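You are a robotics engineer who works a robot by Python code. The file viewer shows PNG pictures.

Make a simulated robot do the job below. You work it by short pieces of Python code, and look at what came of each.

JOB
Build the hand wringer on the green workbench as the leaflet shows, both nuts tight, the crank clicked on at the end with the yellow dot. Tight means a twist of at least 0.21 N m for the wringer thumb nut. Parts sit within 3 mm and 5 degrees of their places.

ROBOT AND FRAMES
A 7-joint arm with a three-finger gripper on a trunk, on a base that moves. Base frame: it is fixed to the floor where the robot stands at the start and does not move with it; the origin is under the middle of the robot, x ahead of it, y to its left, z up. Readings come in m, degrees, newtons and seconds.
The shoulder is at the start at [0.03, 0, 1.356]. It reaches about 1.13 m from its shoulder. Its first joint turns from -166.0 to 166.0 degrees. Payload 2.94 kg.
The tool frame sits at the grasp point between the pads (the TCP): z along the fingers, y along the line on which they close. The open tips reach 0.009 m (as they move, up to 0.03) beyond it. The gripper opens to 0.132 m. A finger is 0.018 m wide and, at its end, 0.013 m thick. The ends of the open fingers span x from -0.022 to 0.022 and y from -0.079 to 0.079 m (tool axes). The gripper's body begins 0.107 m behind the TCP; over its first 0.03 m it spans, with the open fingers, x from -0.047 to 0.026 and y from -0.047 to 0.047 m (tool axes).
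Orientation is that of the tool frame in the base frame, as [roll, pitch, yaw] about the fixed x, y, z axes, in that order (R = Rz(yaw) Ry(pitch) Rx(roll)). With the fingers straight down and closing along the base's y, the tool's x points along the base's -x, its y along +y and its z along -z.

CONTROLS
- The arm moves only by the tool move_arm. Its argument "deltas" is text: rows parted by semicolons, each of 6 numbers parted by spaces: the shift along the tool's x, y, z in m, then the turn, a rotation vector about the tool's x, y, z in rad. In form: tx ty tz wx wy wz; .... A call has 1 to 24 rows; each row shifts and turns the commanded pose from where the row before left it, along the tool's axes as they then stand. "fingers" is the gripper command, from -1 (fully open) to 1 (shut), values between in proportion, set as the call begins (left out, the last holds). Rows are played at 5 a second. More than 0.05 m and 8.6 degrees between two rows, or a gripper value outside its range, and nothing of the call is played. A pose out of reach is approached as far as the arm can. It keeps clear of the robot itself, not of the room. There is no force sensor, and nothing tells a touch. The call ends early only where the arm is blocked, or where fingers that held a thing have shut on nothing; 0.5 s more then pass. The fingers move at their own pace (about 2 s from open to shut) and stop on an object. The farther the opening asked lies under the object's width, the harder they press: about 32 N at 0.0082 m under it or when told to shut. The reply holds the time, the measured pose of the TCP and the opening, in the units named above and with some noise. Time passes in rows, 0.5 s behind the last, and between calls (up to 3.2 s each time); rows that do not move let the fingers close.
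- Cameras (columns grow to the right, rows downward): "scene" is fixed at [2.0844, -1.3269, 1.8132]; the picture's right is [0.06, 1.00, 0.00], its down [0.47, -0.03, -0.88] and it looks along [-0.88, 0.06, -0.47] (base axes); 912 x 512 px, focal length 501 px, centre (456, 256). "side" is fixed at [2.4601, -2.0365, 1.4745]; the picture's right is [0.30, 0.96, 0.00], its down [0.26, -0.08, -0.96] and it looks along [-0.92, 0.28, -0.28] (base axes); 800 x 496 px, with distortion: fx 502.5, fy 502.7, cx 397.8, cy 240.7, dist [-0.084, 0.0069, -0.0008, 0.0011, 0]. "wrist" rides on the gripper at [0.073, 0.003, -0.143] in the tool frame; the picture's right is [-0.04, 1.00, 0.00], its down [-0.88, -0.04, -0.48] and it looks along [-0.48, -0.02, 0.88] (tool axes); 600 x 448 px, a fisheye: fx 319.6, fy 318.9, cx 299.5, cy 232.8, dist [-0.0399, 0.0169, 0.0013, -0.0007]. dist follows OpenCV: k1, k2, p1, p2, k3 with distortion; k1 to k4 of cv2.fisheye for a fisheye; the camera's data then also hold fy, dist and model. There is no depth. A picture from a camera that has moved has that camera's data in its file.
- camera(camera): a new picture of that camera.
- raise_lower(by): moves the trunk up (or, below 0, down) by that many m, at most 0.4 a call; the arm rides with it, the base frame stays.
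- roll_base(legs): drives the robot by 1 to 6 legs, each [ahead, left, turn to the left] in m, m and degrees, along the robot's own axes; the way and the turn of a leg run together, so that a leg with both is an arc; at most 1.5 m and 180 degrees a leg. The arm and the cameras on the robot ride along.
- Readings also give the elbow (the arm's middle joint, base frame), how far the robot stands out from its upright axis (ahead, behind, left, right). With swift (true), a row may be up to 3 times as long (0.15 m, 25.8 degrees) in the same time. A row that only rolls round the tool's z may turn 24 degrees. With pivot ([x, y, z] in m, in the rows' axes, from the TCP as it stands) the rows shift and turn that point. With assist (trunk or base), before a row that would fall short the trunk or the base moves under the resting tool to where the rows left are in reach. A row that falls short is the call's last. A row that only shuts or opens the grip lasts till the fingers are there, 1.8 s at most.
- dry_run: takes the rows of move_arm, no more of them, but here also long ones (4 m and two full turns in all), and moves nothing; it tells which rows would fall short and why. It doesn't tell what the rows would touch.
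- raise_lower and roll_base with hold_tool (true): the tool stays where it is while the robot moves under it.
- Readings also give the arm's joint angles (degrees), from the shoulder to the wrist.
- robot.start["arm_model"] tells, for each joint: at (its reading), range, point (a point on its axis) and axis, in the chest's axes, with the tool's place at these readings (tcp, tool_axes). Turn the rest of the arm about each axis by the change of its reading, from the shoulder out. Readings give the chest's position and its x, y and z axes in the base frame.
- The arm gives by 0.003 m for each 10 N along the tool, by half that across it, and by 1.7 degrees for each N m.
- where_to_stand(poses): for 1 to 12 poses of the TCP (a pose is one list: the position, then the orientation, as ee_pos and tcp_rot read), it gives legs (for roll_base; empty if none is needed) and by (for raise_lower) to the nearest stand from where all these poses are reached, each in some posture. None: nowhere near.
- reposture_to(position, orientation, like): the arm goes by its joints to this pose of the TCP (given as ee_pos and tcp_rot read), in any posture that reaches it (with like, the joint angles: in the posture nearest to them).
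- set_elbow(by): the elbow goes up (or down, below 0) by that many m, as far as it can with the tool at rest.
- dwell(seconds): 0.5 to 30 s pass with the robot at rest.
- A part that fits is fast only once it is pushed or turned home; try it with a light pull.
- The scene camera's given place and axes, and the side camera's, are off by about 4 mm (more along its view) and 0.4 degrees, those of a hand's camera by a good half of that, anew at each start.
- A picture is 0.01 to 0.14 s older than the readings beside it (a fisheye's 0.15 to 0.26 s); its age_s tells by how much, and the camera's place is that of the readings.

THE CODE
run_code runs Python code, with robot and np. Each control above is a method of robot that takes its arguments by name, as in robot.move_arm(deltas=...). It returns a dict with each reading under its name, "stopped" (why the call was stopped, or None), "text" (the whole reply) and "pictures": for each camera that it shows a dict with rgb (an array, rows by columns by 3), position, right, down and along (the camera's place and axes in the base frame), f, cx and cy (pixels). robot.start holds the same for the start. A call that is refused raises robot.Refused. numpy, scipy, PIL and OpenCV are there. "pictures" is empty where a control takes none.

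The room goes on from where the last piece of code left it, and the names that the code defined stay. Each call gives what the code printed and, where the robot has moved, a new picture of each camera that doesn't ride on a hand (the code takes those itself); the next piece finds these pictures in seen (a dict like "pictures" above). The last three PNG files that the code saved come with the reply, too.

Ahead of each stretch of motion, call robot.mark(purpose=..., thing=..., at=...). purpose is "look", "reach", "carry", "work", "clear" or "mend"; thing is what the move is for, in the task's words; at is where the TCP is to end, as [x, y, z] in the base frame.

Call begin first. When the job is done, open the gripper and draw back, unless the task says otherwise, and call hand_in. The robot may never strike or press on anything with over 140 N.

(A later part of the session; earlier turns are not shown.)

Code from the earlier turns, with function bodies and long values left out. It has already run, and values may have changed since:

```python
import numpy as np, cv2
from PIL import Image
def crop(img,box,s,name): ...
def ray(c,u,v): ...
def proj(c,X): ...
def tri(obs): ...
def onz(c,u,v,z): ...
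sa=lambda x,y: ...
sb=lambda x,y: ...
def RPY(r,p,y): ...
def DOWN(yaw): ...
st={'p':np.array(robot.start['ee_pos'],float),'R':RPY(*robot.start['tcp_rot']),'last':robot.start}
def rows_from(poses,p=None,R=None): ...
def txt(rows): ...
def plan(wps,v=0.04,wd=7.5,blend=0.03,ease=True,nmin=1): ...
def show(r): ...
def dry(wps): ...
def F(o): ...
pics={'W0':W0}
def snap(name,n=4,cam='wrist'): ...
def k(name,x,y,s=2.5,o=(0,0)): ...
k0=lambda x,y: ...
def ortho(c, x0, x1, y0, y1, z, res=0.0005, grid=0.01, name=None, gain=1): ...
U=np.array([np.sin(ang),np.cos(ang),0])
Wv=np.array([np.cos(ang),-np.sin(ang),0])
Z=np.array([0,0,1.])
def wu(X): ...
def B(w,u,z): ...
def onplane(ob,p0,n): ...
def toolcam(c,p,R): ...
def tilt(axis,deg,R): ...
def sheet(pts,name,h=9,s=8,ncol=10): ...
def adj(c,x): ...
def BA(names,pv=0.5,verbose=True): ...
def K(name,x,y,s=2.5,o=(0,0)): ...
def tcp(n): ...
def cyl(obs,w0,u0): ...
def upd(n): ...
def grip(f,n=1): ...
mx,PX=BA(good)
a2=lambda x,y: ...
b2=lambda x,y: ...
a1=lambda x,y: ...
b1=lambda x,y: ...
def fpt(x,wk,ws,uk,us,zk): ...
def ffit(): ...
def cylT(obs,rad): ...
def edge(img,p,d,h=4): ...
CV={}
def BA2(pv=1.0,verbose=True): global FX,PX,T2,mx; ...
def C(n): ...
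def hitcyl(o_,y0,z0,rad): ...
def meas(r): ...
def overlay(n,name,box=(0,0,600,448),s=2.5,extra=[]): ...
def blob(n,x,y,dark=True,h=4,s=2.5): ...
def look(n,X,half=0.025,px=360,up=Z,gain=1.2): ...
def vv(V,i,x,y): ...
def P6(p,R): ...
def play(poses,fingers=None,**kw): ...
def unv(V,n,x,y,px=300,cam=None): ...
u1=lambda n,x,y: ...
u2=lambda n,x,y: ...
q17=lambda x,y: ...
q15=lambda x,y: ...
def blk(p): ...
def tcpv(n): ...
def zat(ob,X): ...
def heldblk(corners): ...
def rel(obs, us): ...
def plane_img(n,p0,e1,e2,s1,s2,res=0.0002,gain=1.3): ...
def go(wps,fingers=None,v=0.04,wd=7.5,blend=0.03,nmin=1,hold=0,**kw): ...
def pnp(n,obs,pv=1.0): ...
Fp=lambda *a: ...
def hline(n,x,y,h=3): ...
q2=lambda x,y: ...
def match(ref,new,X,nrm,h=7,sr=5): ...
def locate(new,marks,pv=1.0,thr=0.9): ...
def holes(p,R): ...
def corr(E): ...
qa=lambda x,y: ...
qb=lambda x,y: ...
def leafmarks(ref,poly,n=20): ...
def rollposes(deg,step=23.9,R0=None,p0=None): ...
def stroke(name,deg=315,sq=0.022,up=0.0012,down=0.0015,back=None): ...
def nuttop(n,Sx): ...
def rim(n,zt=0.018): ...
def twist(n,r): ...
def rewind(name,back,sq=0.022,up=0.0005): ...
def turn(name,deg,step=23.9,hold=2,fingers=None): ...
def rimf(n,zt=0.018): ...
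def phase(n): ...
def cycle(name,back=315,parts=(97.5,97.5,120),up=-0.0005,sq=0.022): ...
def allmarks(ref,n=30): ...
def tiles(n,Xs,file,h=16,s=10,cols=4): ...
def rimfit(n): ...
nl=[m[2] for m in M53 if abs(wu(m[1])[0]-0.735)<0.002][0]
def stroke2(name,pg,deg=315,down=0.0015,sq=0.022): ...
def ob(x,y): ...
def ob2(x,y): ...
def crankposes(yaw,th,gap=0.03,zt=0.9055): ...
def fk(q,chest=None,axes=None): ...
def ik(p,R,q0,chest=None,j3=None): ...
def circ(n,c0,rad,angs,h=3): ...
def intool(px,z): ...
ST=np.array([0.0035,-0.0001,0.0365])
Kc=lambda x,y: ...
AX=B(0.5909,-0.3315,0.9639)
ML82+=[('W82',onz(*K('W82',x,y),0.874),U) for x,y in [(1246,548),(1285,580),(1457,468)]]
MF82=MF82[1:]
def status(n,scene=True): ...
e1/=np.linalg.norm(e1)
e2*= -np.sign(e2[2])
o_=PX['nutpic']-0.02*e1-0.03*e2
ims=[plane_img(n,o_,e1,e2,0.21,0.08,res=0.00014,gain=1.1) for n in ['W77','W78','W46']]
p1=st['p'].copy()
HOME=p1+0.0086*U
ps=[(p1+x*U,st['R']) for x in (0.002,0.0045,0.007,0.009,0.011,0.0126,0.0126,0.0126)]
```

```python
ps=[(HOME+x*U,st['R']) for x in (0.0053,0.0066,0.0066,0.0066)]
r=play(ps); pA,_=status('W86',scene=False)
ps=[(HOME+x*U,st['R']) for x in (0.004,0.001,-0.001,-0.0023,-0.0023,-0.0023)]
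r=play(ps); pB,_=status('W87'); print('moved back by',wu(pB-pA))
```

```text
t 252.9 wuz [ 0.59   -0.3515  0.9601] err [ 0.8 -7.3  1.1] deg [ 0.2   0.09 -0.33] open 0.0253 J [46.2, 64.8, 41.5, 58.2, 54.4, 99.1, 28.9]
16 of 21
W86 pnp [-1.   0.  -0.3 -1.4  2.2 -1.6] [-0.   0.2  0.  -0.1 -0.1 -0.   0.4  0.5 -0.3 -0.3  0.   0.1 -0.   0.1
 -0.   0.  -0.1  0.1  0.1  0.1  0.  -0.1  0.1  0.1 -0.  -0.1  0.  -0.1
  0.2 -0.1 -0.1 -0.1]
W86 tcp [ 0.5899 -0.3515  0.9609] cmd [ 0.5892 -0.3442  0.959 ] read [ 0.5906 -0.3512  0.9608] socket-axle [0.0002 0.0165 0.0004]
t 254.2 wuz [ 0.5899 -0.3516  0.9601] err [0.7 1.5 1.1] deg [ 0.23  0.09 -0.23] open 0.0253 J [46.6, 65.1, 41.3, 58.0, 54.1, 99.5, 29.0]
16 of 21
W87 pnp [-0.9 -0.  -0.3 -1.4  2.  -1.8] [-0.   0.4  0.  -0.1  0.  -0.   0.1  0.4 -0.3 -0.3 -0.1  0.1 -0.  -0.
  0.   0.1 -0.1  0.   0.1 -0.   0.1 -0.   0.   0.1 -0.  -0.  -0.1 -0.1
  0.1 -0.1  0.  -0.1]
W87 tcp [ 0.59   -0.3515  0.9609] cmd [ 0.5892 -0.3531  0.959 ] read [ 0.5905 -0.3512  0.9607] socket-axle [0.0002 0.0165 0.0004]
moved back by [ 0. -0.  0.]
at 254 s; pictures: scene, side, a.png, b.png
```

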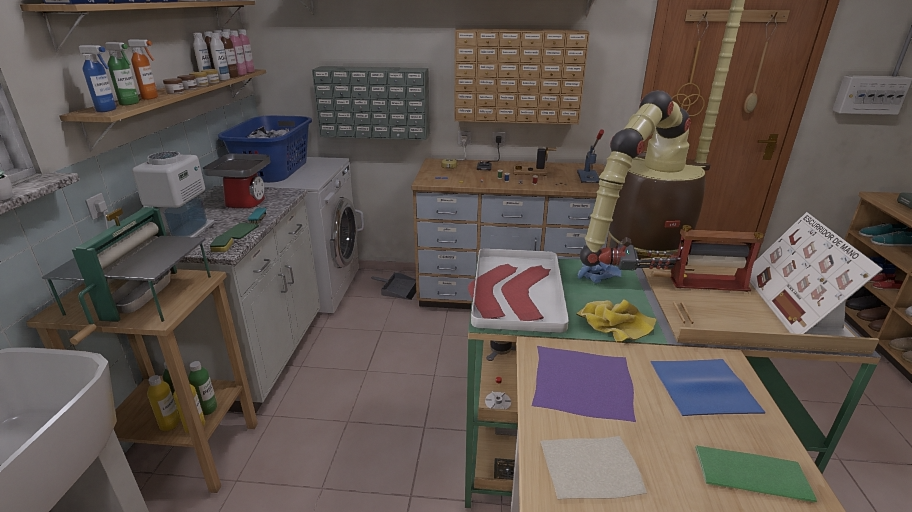

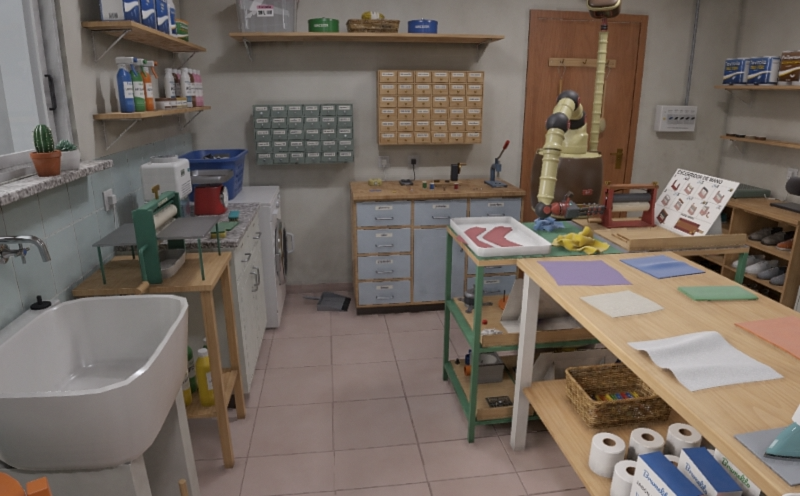

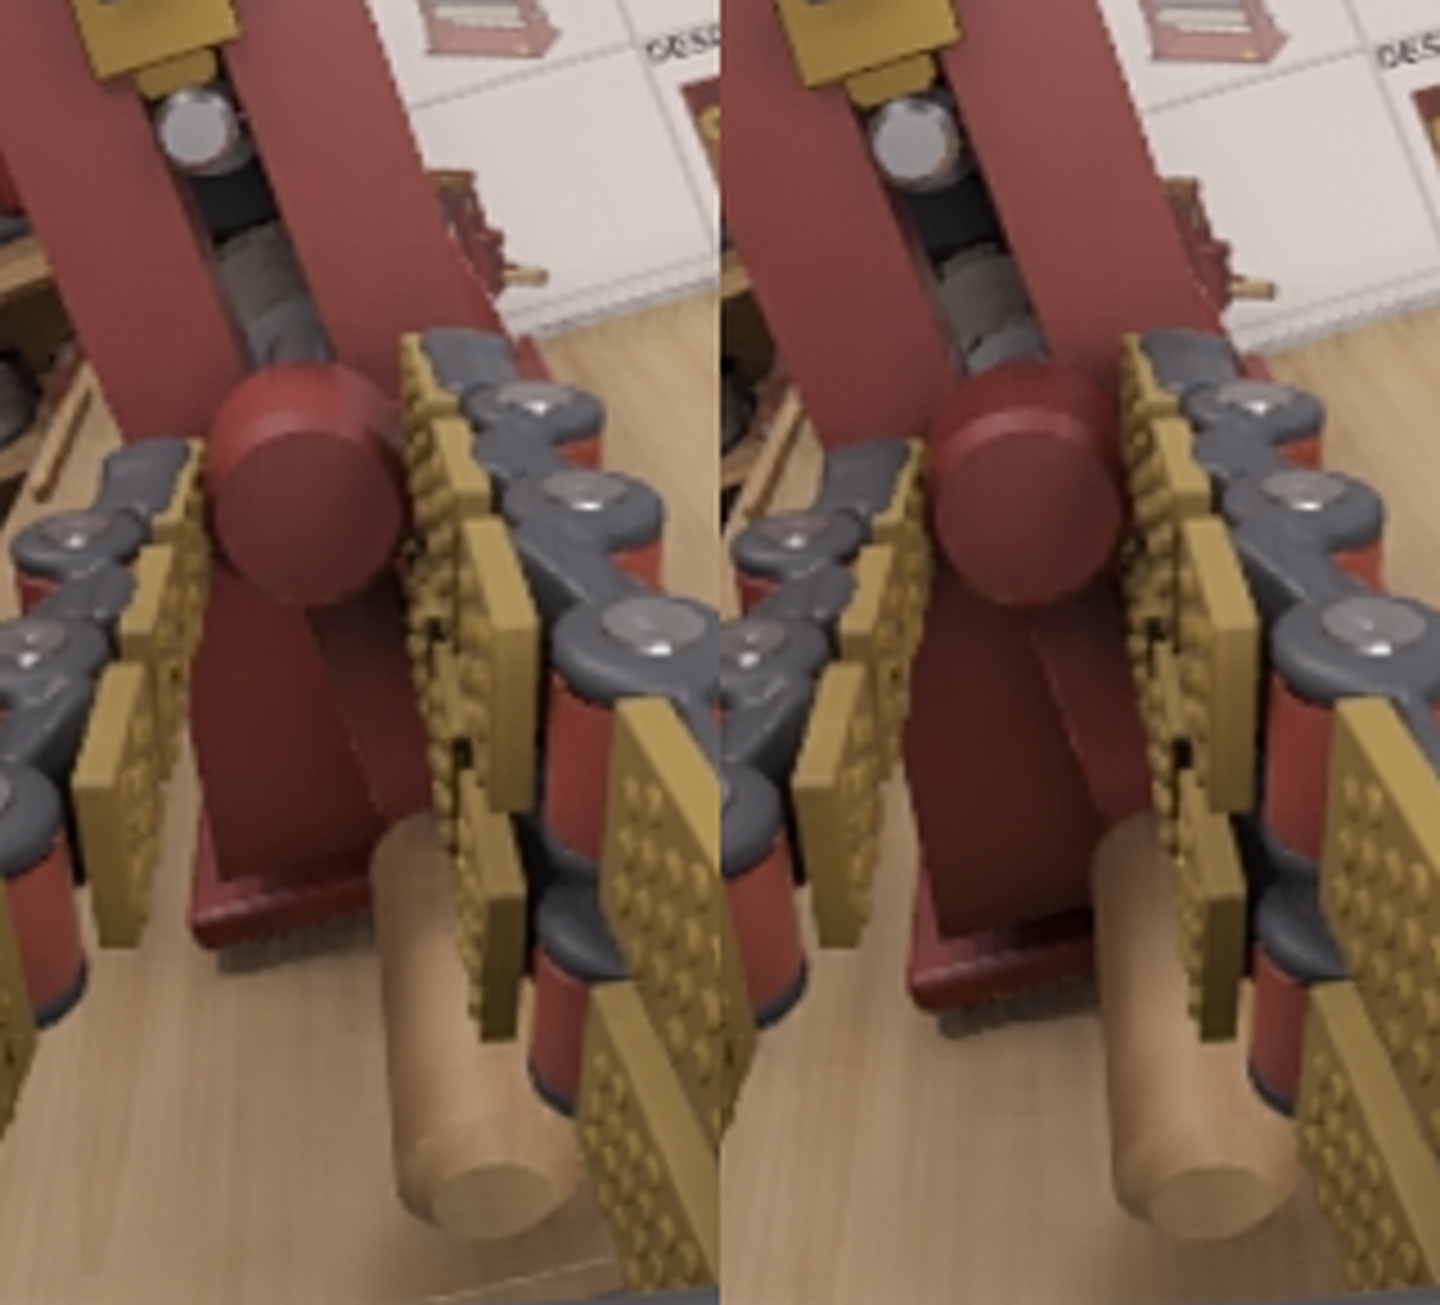

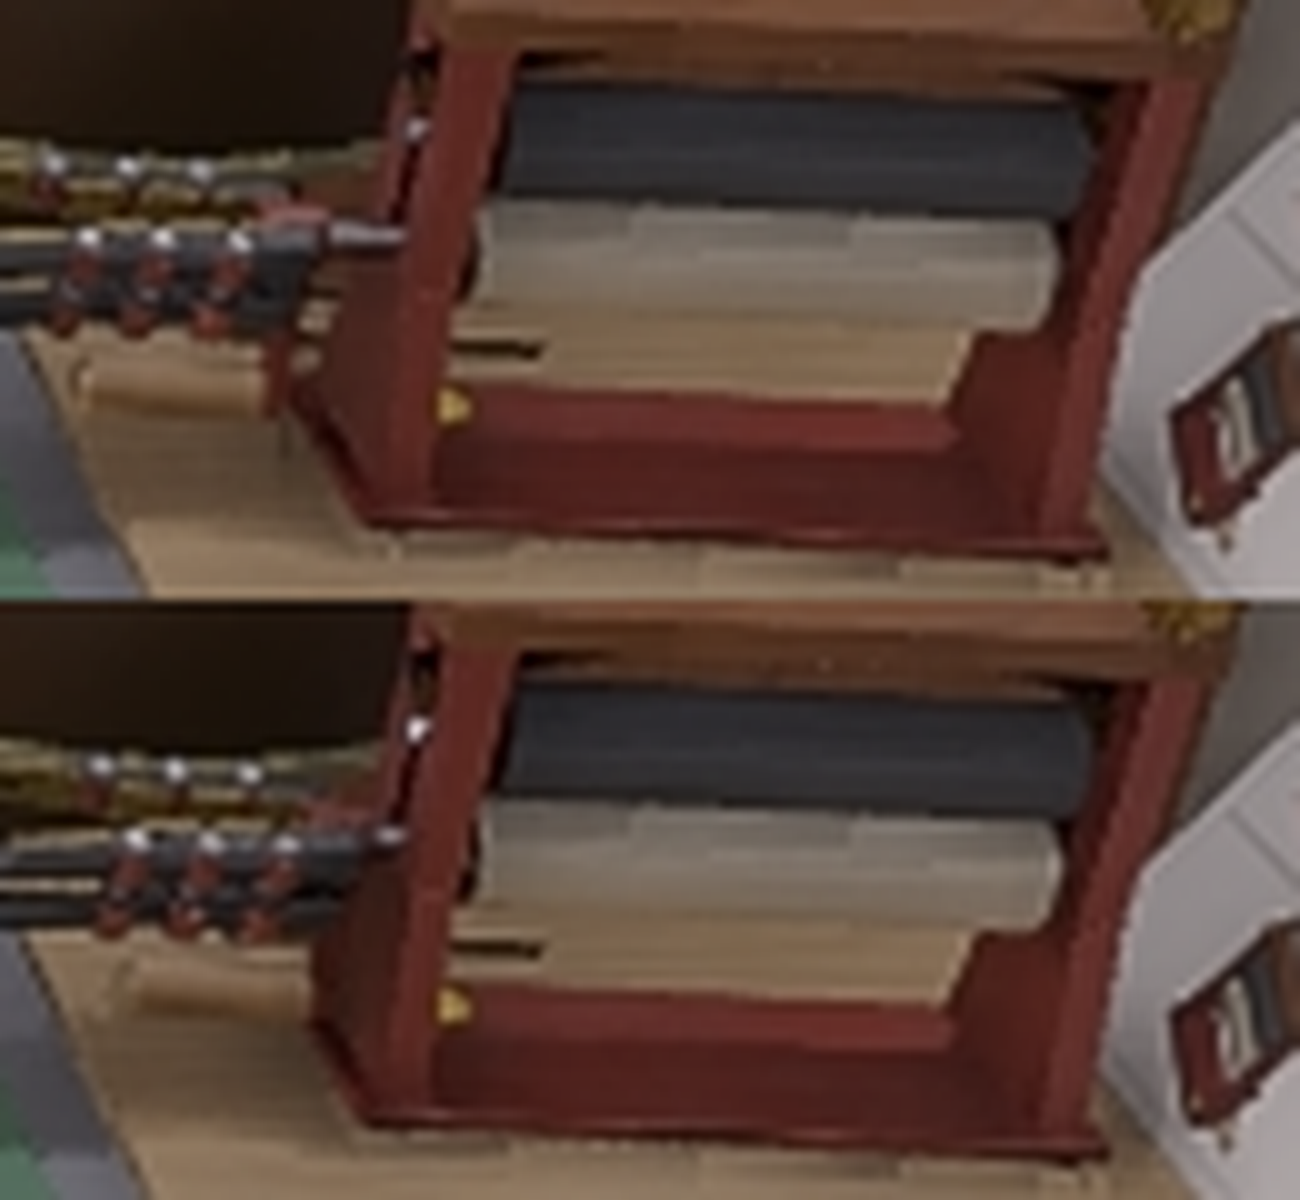

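```python
ps=[(HOME+x*U,st['R']) for x in (-0.0036,-0.0036,-0.0036)]
r=play(ps); pC,_=status('W88',scene=False); print('moved back by',wu(pC-pA))
```

```text
t 254.9 wuz [ 0.5893 -0.3545  0.9593] err [ 0.1 -0.1  0.3] deg [ 0.26  0.09 -0.24] open 0.0253 J [46.8, 65.3, 41.1, 57.7, 53.9, 99.6, 29.2]
17 of 21
W88 pnp [-1.2 -1.8  1.1 -3.1  1.7 -1. ] [-0.6 -0.2  0.   0.4 -0.  -0.1  0.1  0.1  0.2  0.3 -0.1 -0.1  0.  -0.
 -0.   0.  -0.   0.1 -0.1  0.2  0.  -0.   0.1  0.   0.   0.1 -0.  -0.
  0.1 -0.1  0.2 -0.1 -0.1 -0.3]
W88 tcp [ 0.5897 -0.3535  0.9607] cmd [ 0.5892 -0.3544  0.959 ] read [ 0.5904 -0.3551  0.9598] socket-axle [-0.0001  0.0145  0.0002]
moved back by [-0.0002 -0.002  -0.0002]
at 255 s; pictures: scene, side, a.png
```

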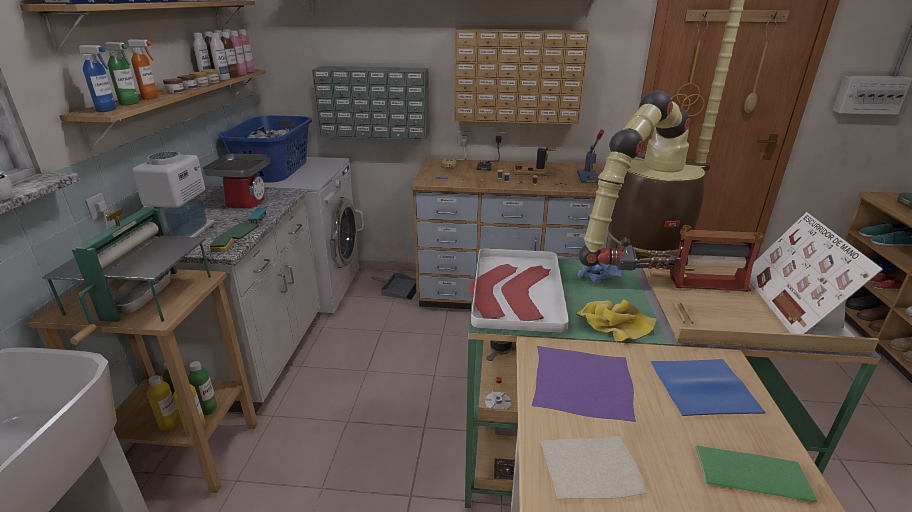

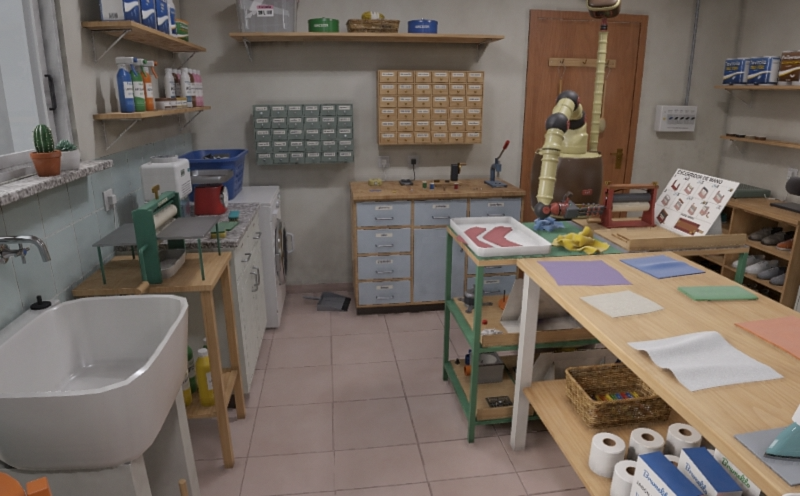

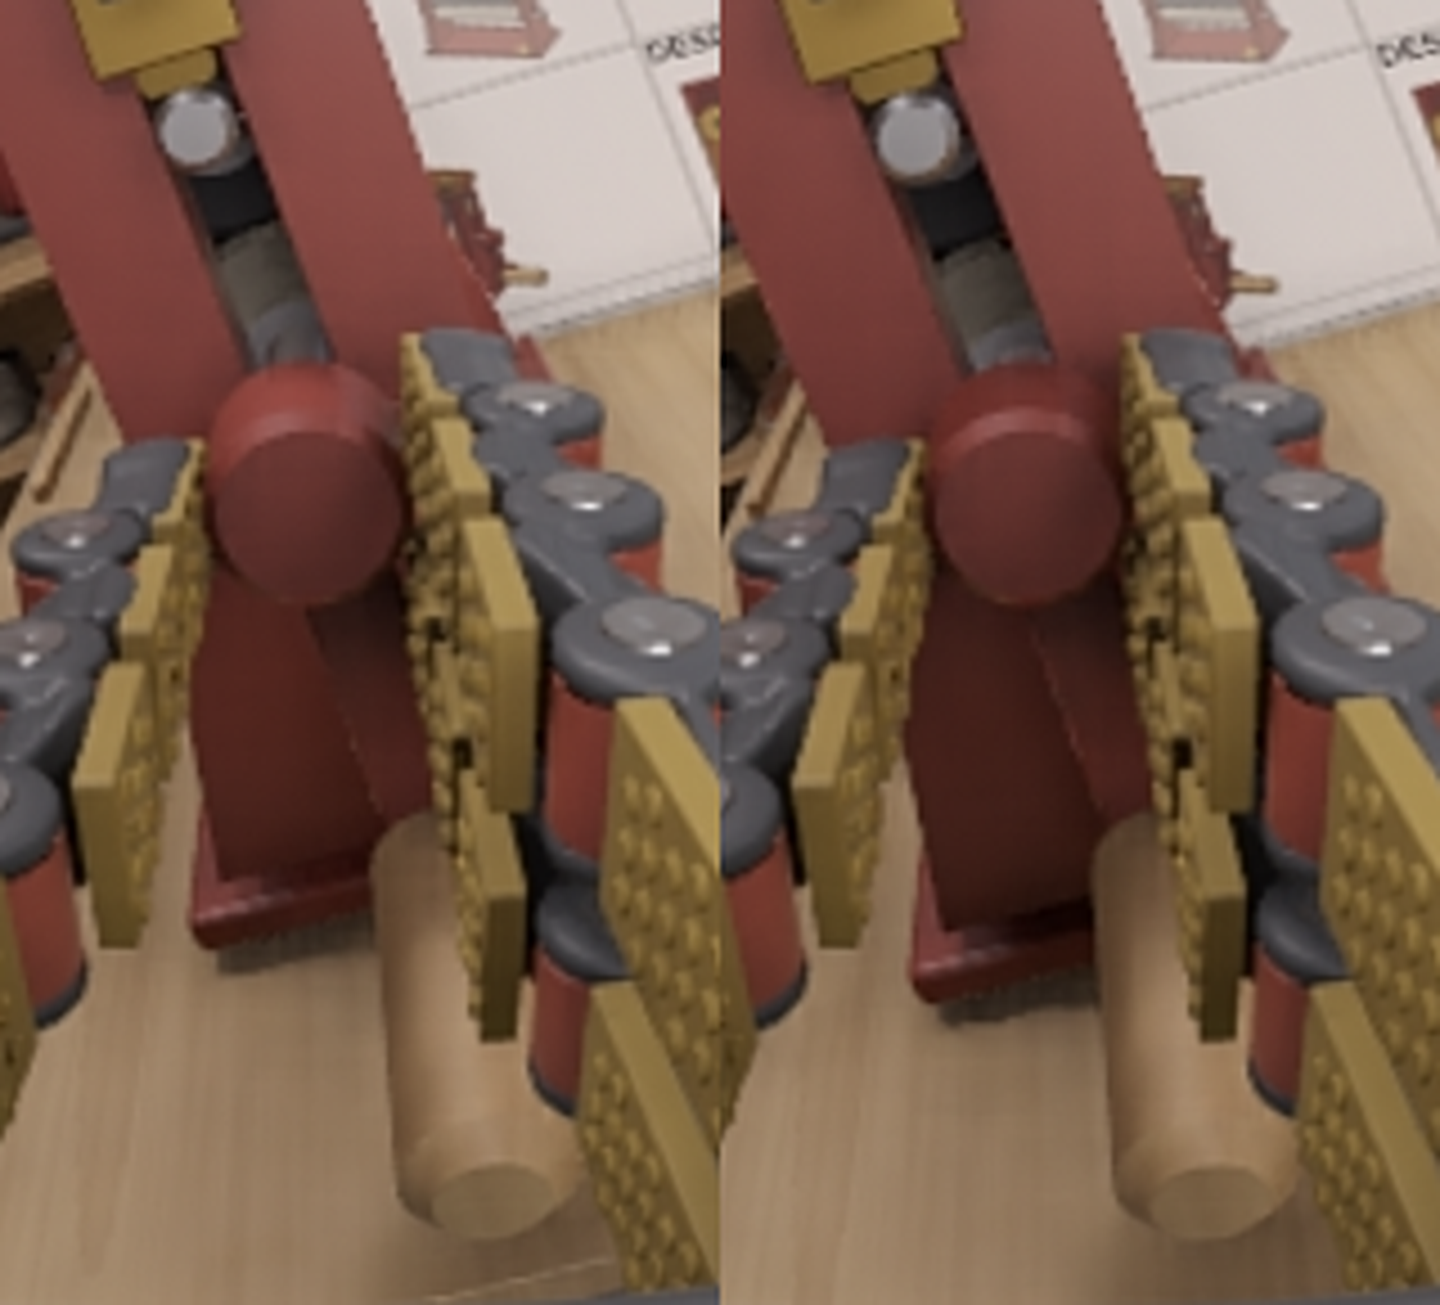

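```python
snap('SW88',n=12,cam='scene'); snap('W89',n=8); p,R=locate('W89',MF82+ML82,pv=1.5); print(wu(p),wu(tcp('W89')[0]))
def edgepos(n,x0,x1,y0,y1):
    g=pics[n]['rgb'].astype(float)[y0:y1,x0:x1,1].mean(0); lin=(g/255)**2.2
    a,b=lin[0],lin[-1]; return x0+((b-lin)/(b-a)).sum()
L=['S15','S16','SW84','SW85','SW87','SW88']
for n in L: print(n,'white L',round(edgepos(n,685,691,259,264),2),'white R',round(edgepos(n,743,749,259,264),2),'grey L',round(edgepos(n,688,694,245,252),2))
crop(np.vstack([np.hstack([pics[n]['rgb'][240:272,668:700],pics[n]['rgb'][240:272,732:764]]) for n in ['S16','SW85','SW87','SW88']]),(0,0,64,128),12,'a.png')
ims=[plane_img(n,B(0.575,-0.283,1.0),Wv,-Z,0.03,0.04,res=0.0001,gain=1.8) for n in ['W84','W85','W86','W87','W89']]
Image.fromarray(np.hstack(ims)).save('b.png')
```

```text
17 of 21
W89 pnp [-1.2 -1.8  1.1 -3.1  1.7 -1. ] [-0.6 -0.2  0.   0.4 -0.  -0.1  0.1  0.1  0.2  0.3 -0.1 -0.1  0.  -0.
 -0.   0.  -0.   0.1 -0.1  0.2  0.  -0.   0.1  0.   0.   0.1 -0.  -0.
  0.1 -0.1  0.2 -0.1 -0.1 -0.3]
[ 0.5897 -0.3535  0.9607] [ 0.5904 -0.3551  0.9598]
S15 white L 688.16 white R 745.58 grey L 682.63
S16 white L 688.15 white R 745.56 grey L 682.37
SW84 white L 688.16 white R 745.56 grey L 683.33
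SW85 white L 688.15 white R 745.57 grey L 684.54
SW87 white L 688.2 white R 746.21 grey L 683.37
SW88 white L 688.26 white R 746.23 grey L 682.28
at 255 s; pictures: a.png, b.png
```

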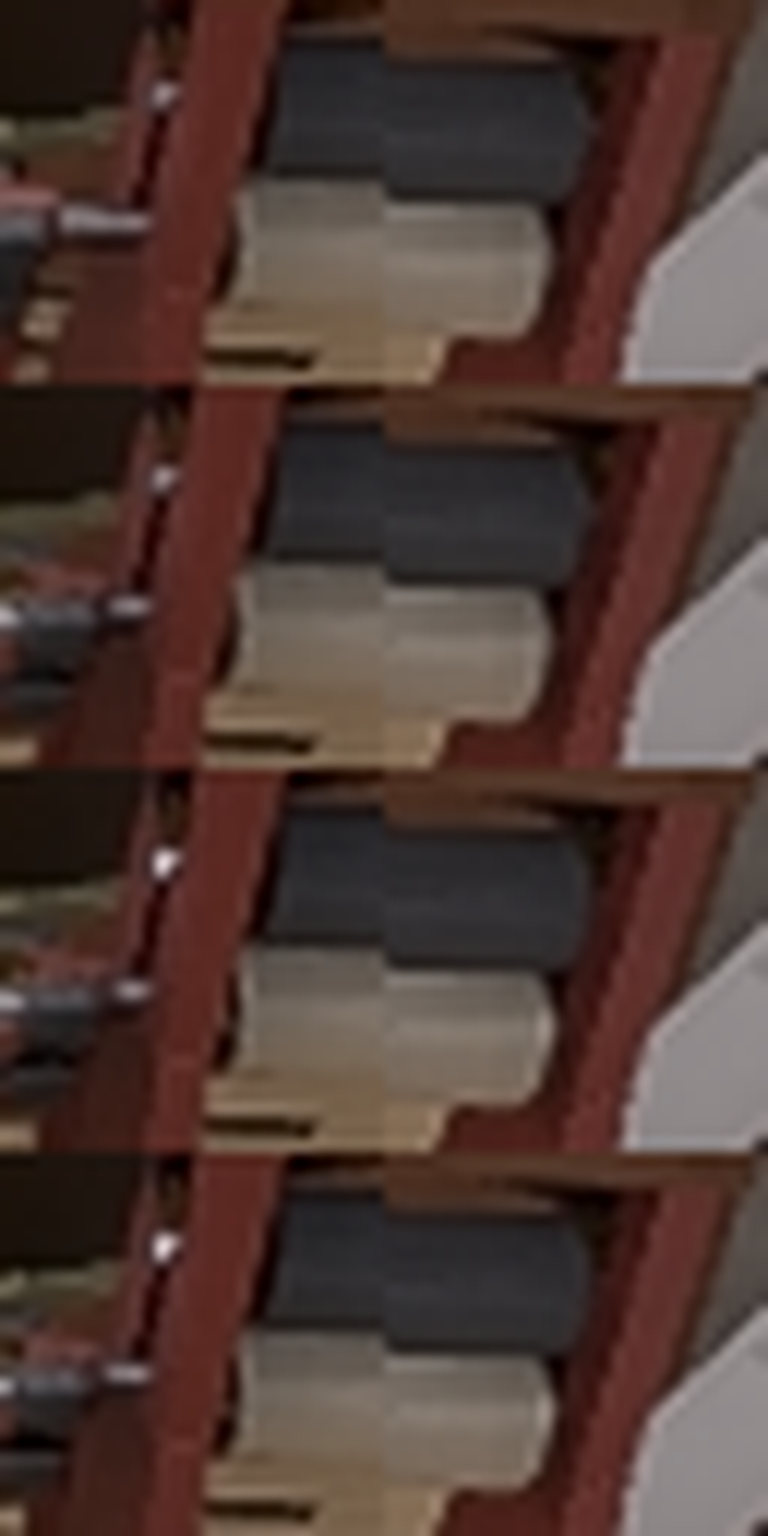

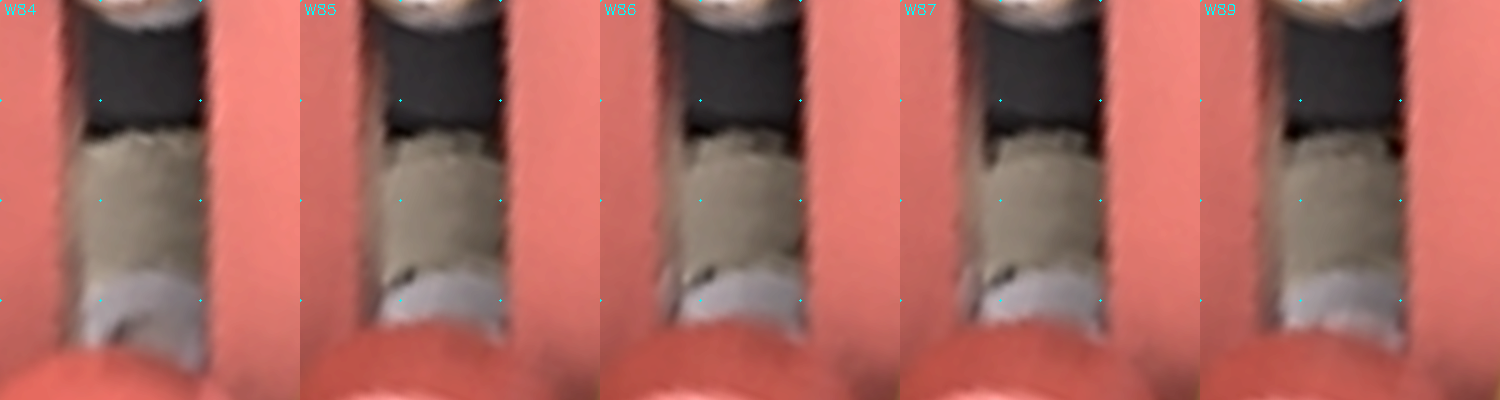

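```python
def dimg(a,b,box=(640,222,770,300),g=6):
    x0,y0,x1,y1=box; A=pics[a]['rgb'][y0:y1,x0:x1].astype(float); Bb=pics[b]['rgb'][y0:y1,x0:x1].astype(float); Bb*=np.median(A/np.maximum(Bb,1))
    return np.clip(128+g*(Bb-A),0,255).astype(np.uint8)
crop(np.vstack([np.hstack([dimg('S16','SW84'),dimg('SW84','SW85')]),np.hstack([dimg('SW85','SW87'),dimg('SW87','SW88')])]),(0,0,260,156),6,'a.png')
for n in ['W84','W85','W86','W87','W88']:
    keep=CV[n]; p1,_=locate(n,MF82,pv=1.5); CV[n]=keep; p2,_=locate(n,ML82,pv=1.5); CV[n]=keep; print('=====',n,'to frame',wu(p1),'to room',wu(p2))
for n in ['W4','W5','W6','W7','W8','W9','W10','W11','W12','W13','W14']: print(n,wu(C(n)['position']),n in CV)
ims=[plane_img(n,B(0.56,-0.345,0.964),U,Wv,0.31,0.06,res=0.0002,gain=1.2) for n in ['W6','W7','W8','W9','W10']]
Image.fromarray(np.vstack(ims)).save('b.png')
```

```text
6 of 9
W84 pnp [-0.3 -0.1 -0.5  1.5 -0.1 -2.3] [-0.3 -0.1  0.2 -0.  -0.  -0.  -0.   0.6  0.1 -0.2  0.  -0. ]
10 of 12
W84 pnp [-0.  -0.7 -0.2 -0.4  1.4 -0.8] [-0.   0.   0.1 -0.   0.   0.1 -0.  -0.  -0.1 -0.   0.1  0.1 -0.   0.1
 -0.1 -0.1 -0.  -0.1  0.   0. ]
===== W84 to frame [ 0.5899 -0.3609  0.9605] to room [ 0.5905 -0.3606  0.9604]
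6 of 9
W85 pnp [ 0.  -0.3 -0.2 -3.   0.6 -1.6] [ 0.1  0.3 -0.  -0.2 -0.1 -0.   0.2  0.2 -0.2 -0.4  0.1  0.1]
10 of 12
W85 pnp [ 0.3 -0.2 -0.3 -2.3  0.9 -1.7] [-0.   0.   0.  -0.   0.  -0.  -0.1 -0.   0.1  0.   0.1  0.1 -0.1  0.1
 -0.1 -0.1  0.1 -0.  -0.1 -0. ]
===== W85 to frame [ 0.59   -0.3521  0.9609] to room [ 0.5903 -0.3521  0.9609]
6 of 9
W86 pnp [-0.5 -0.2 -0.1 -2.4 -0.4 -1.7] [ 0.   0.2 -0.  -0.2 -0.  -0.1  0.2  0.3 -0.3 -0.4  0.1  0.1]
10 of 12
W86 pnp [-0.3 -0.1 -0.4 -1.3  0.3 -0.7] [-0.1  0.   0.1  0.1  0.1  0.  -0.  -0.   0.1 -0.   0.   0.  -0.1  0.1
 -0.1 -0.1  0.1 -0.  -0.1 -0. ]
===== W86 to frame [ 0.59   -0.3514  0.9608] to room [ 0.5904 -0.3515  0.961 ]
7 of 9
W87 pnp [-0.4  0.5 -0.5  0.3 -0.7 -2.2] [-0.5 -0.1 -0.   0.4  0.2 -0.1  0.  -0.   0.3  0.4 -0.2 -0.4  0.   0. ]
10 of 12
W87 pnp [-0.2 -0.1 -0.3 -1.1  0.3 -0.9] [-0.   0.   0.  -0.1  0.1  0.1  0.1 -0.   0.  -0.  -0.   0.  -0.1  0.1
 -0.1 -0.1  0.1  0.  -0.1 -0.1]
===== W87 to frame [ 0.59   -0.3518  0.9608] to room [ 0.5904 -0.3515  0.9609]
6 of 9
W88 pnp [-0.8 -1.1  1.2  0.3 -0.4 -1.4] [ 0.   0.3 -0.  -0.1 -0.1 -0.   0.1  0.2 -0.  -0.4  0.   0. ]
10 of 12
W88 pnp [-0.5 -1.9  1.1 -2.8  0.  -0.4] [ 0.   0.   0.1 -0.   0.1  0.2 -0.  -0.  -0.  -0.   0.   0.1 -0.1  0.1
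 -0.1 -0.1  0.1 -0.  -0.2 -0.1]
===== W88 to frame [ 0.5898 -0.3535  0.9604] to room [ 0.5902 -0.3534  0.9607]
W4 [ 0.4241 -0.0271  1.0485] True
W5 [ 0.4237 -0.0264  1.0485] False
W6 [ 0.4107 -0.0264  1.0954] True
W7 [ 0.5874 -0.2384  1.2781] True
W8 [ 0.587  -0.243   1.2319] True
W9 [ 0.5877 -0.2426  1.1329] True
W10 [ 0.5884 -0.242   1.1274] False
W11 [ 0.4734 -0.3407  1.1093] True
W12 [ 0.4732 -0.3363  1.0538] False
W13 [ 0.5869 -0.2582  1.269 ] True
W14 [ 0.5878 -0.2567  1.1738] True
at 255 s; pictures: a.png, b.png
```

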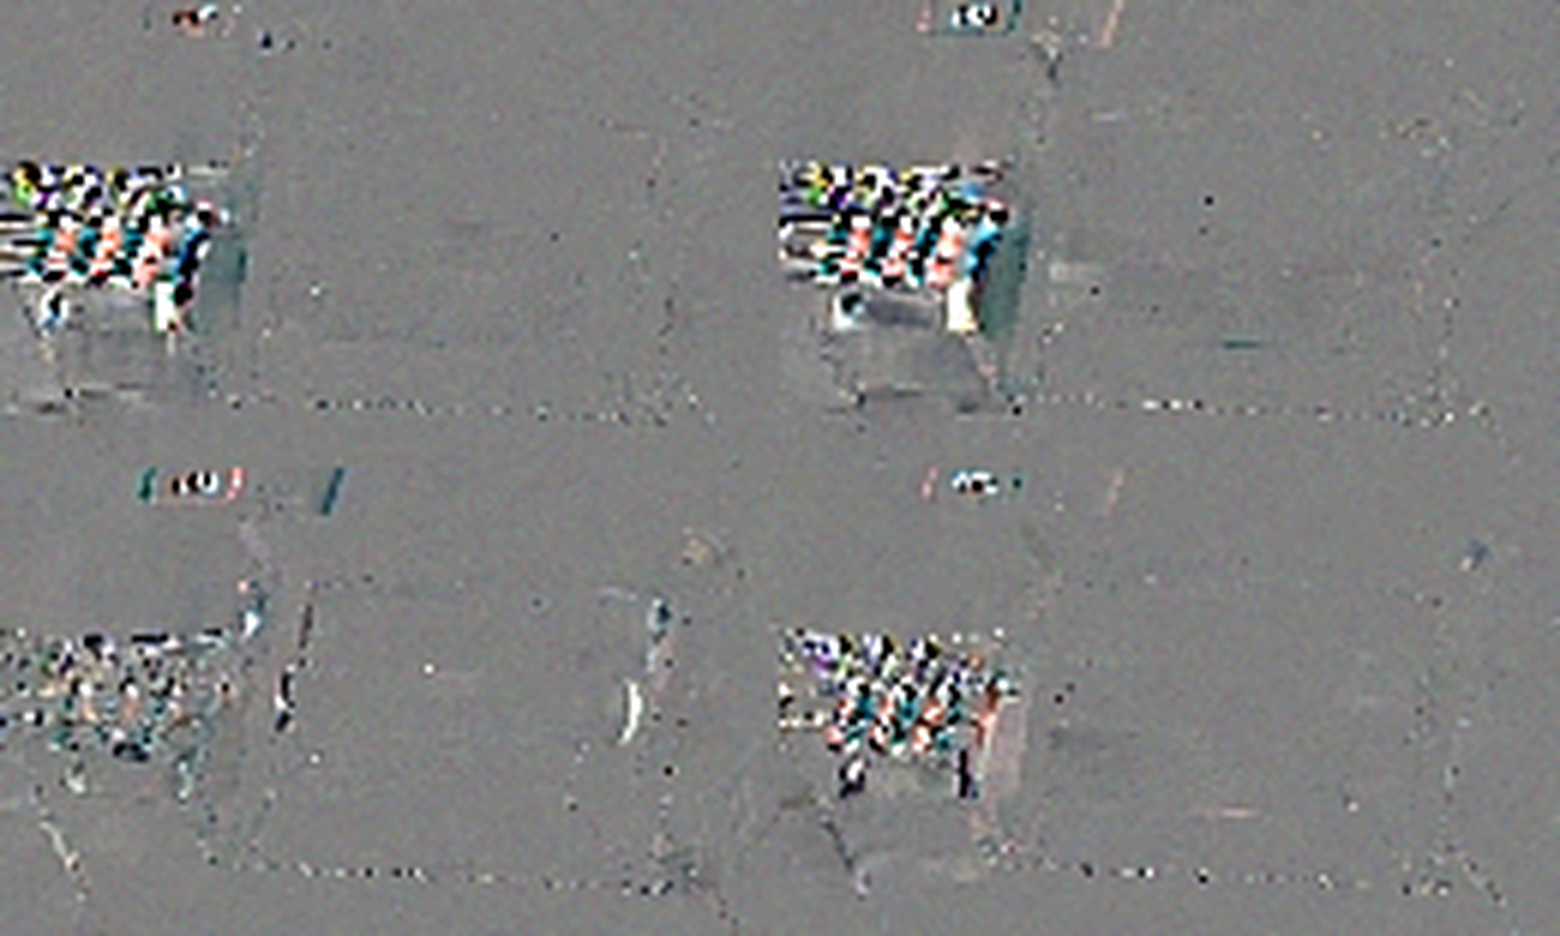

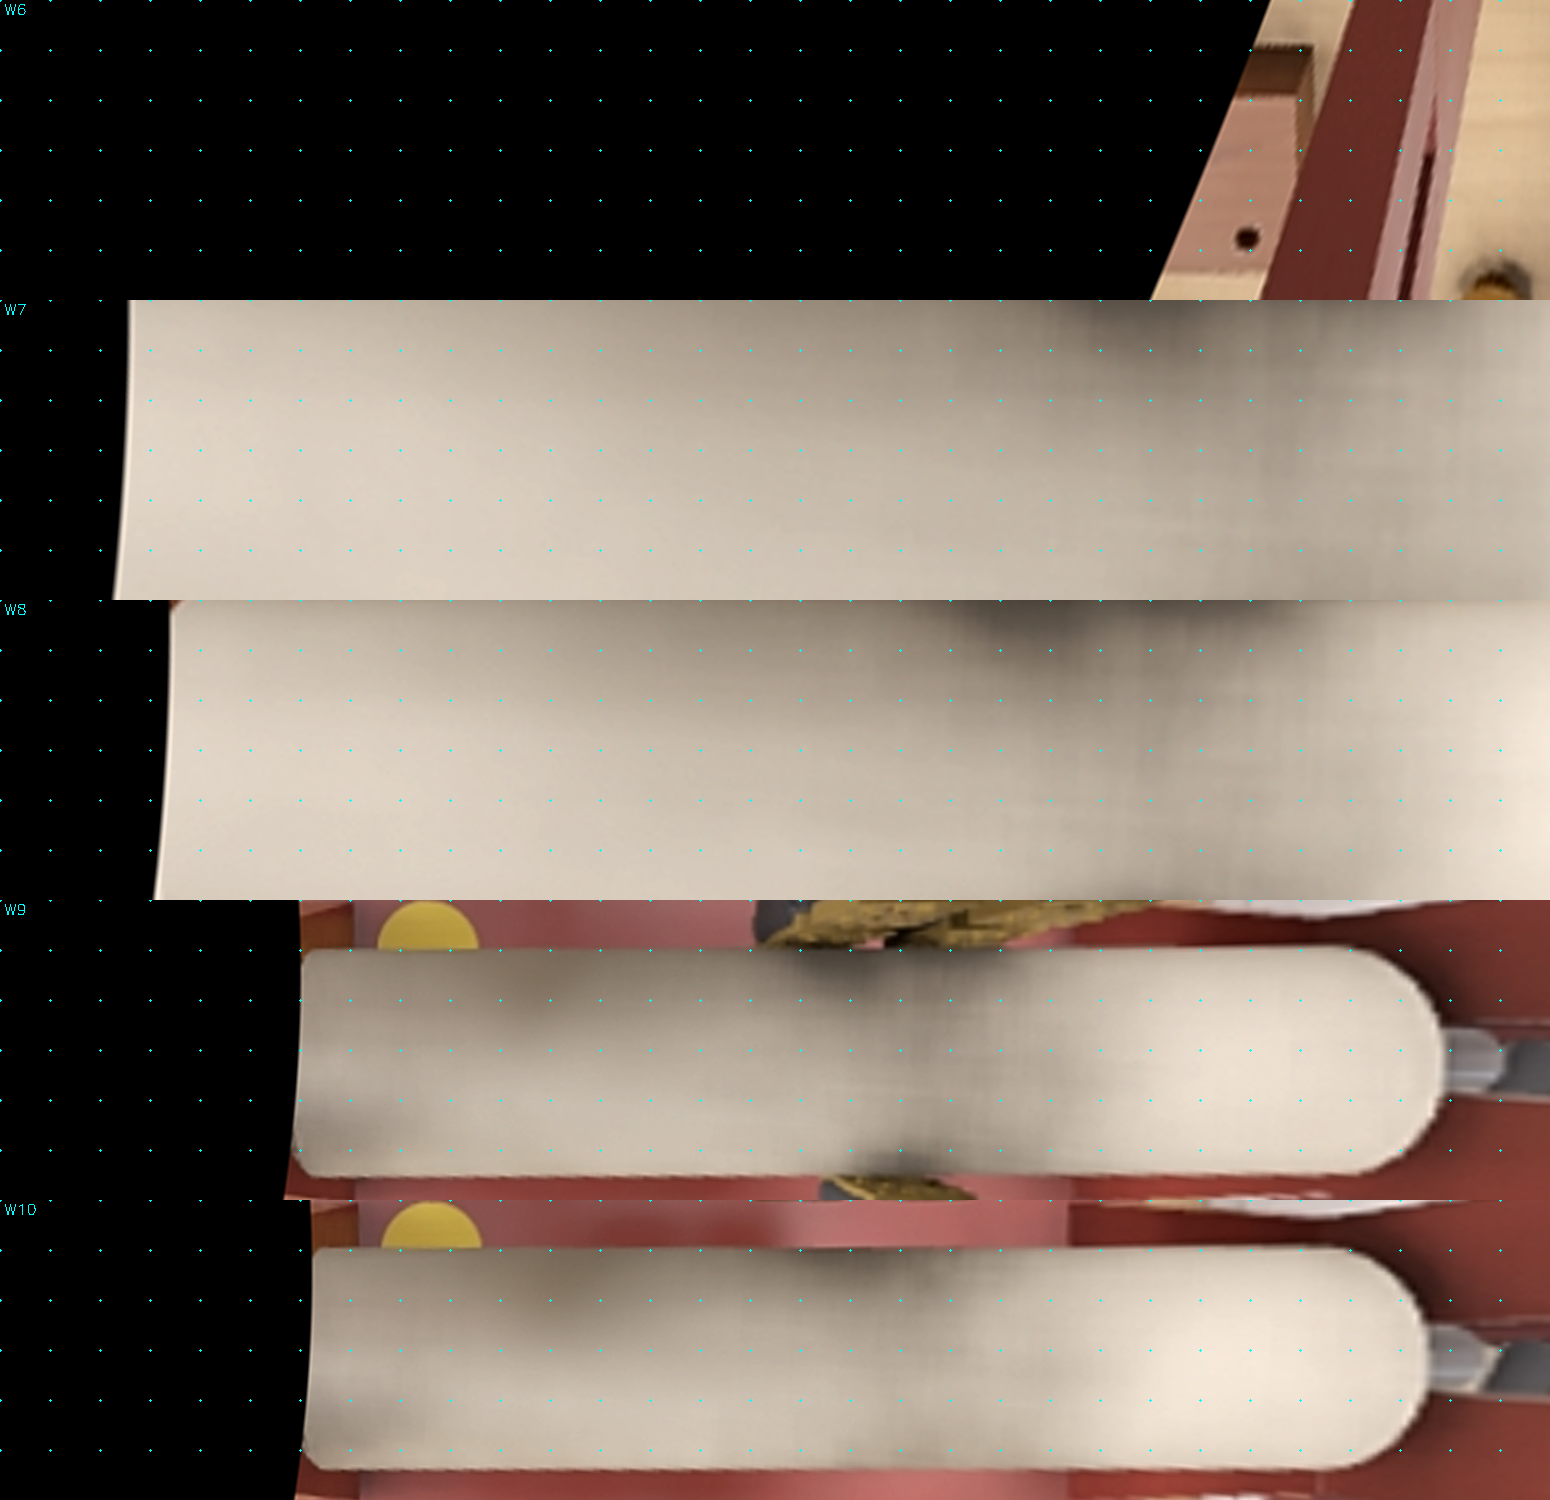

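```python
for n in ['W0','W1','W2','W3','W4']: print(n,wu(C(n)['position']),n in CV)
ims=[plane_img(n,B(0.435,-0.16,0.897),U,Wv,0.34,0.08,res=0.0002,gain=1.2) for n in ['W0','W1','W2','W3']]
Image.fromarray(np.vstack(ims)).save('a.png')
crop(np.hstack([pics['W7']['rgb'][:,200:400],pics['W8']['rgb'][:,200:400],pics['W10']['rgb'][:,200:400]]),(0,0,600,448),2.7,'b.png')
crop(pics['W11']['rgb'],(0,0,600,448),2.5,'c.png')
```

```text
W0 [ 0.235  -0.4324  1.3205] True
W1 [ 0.4983 -0.3283  1.3069] True
W2 [ 0.5989 -0.2552  1.2972] True
W3 [ 0.3856 -0.0285  1.1608] True
W4 [ 0.4241 -0.0271  1.0485] True
at 255 s; pictures: a.png, b.png, c.png
```

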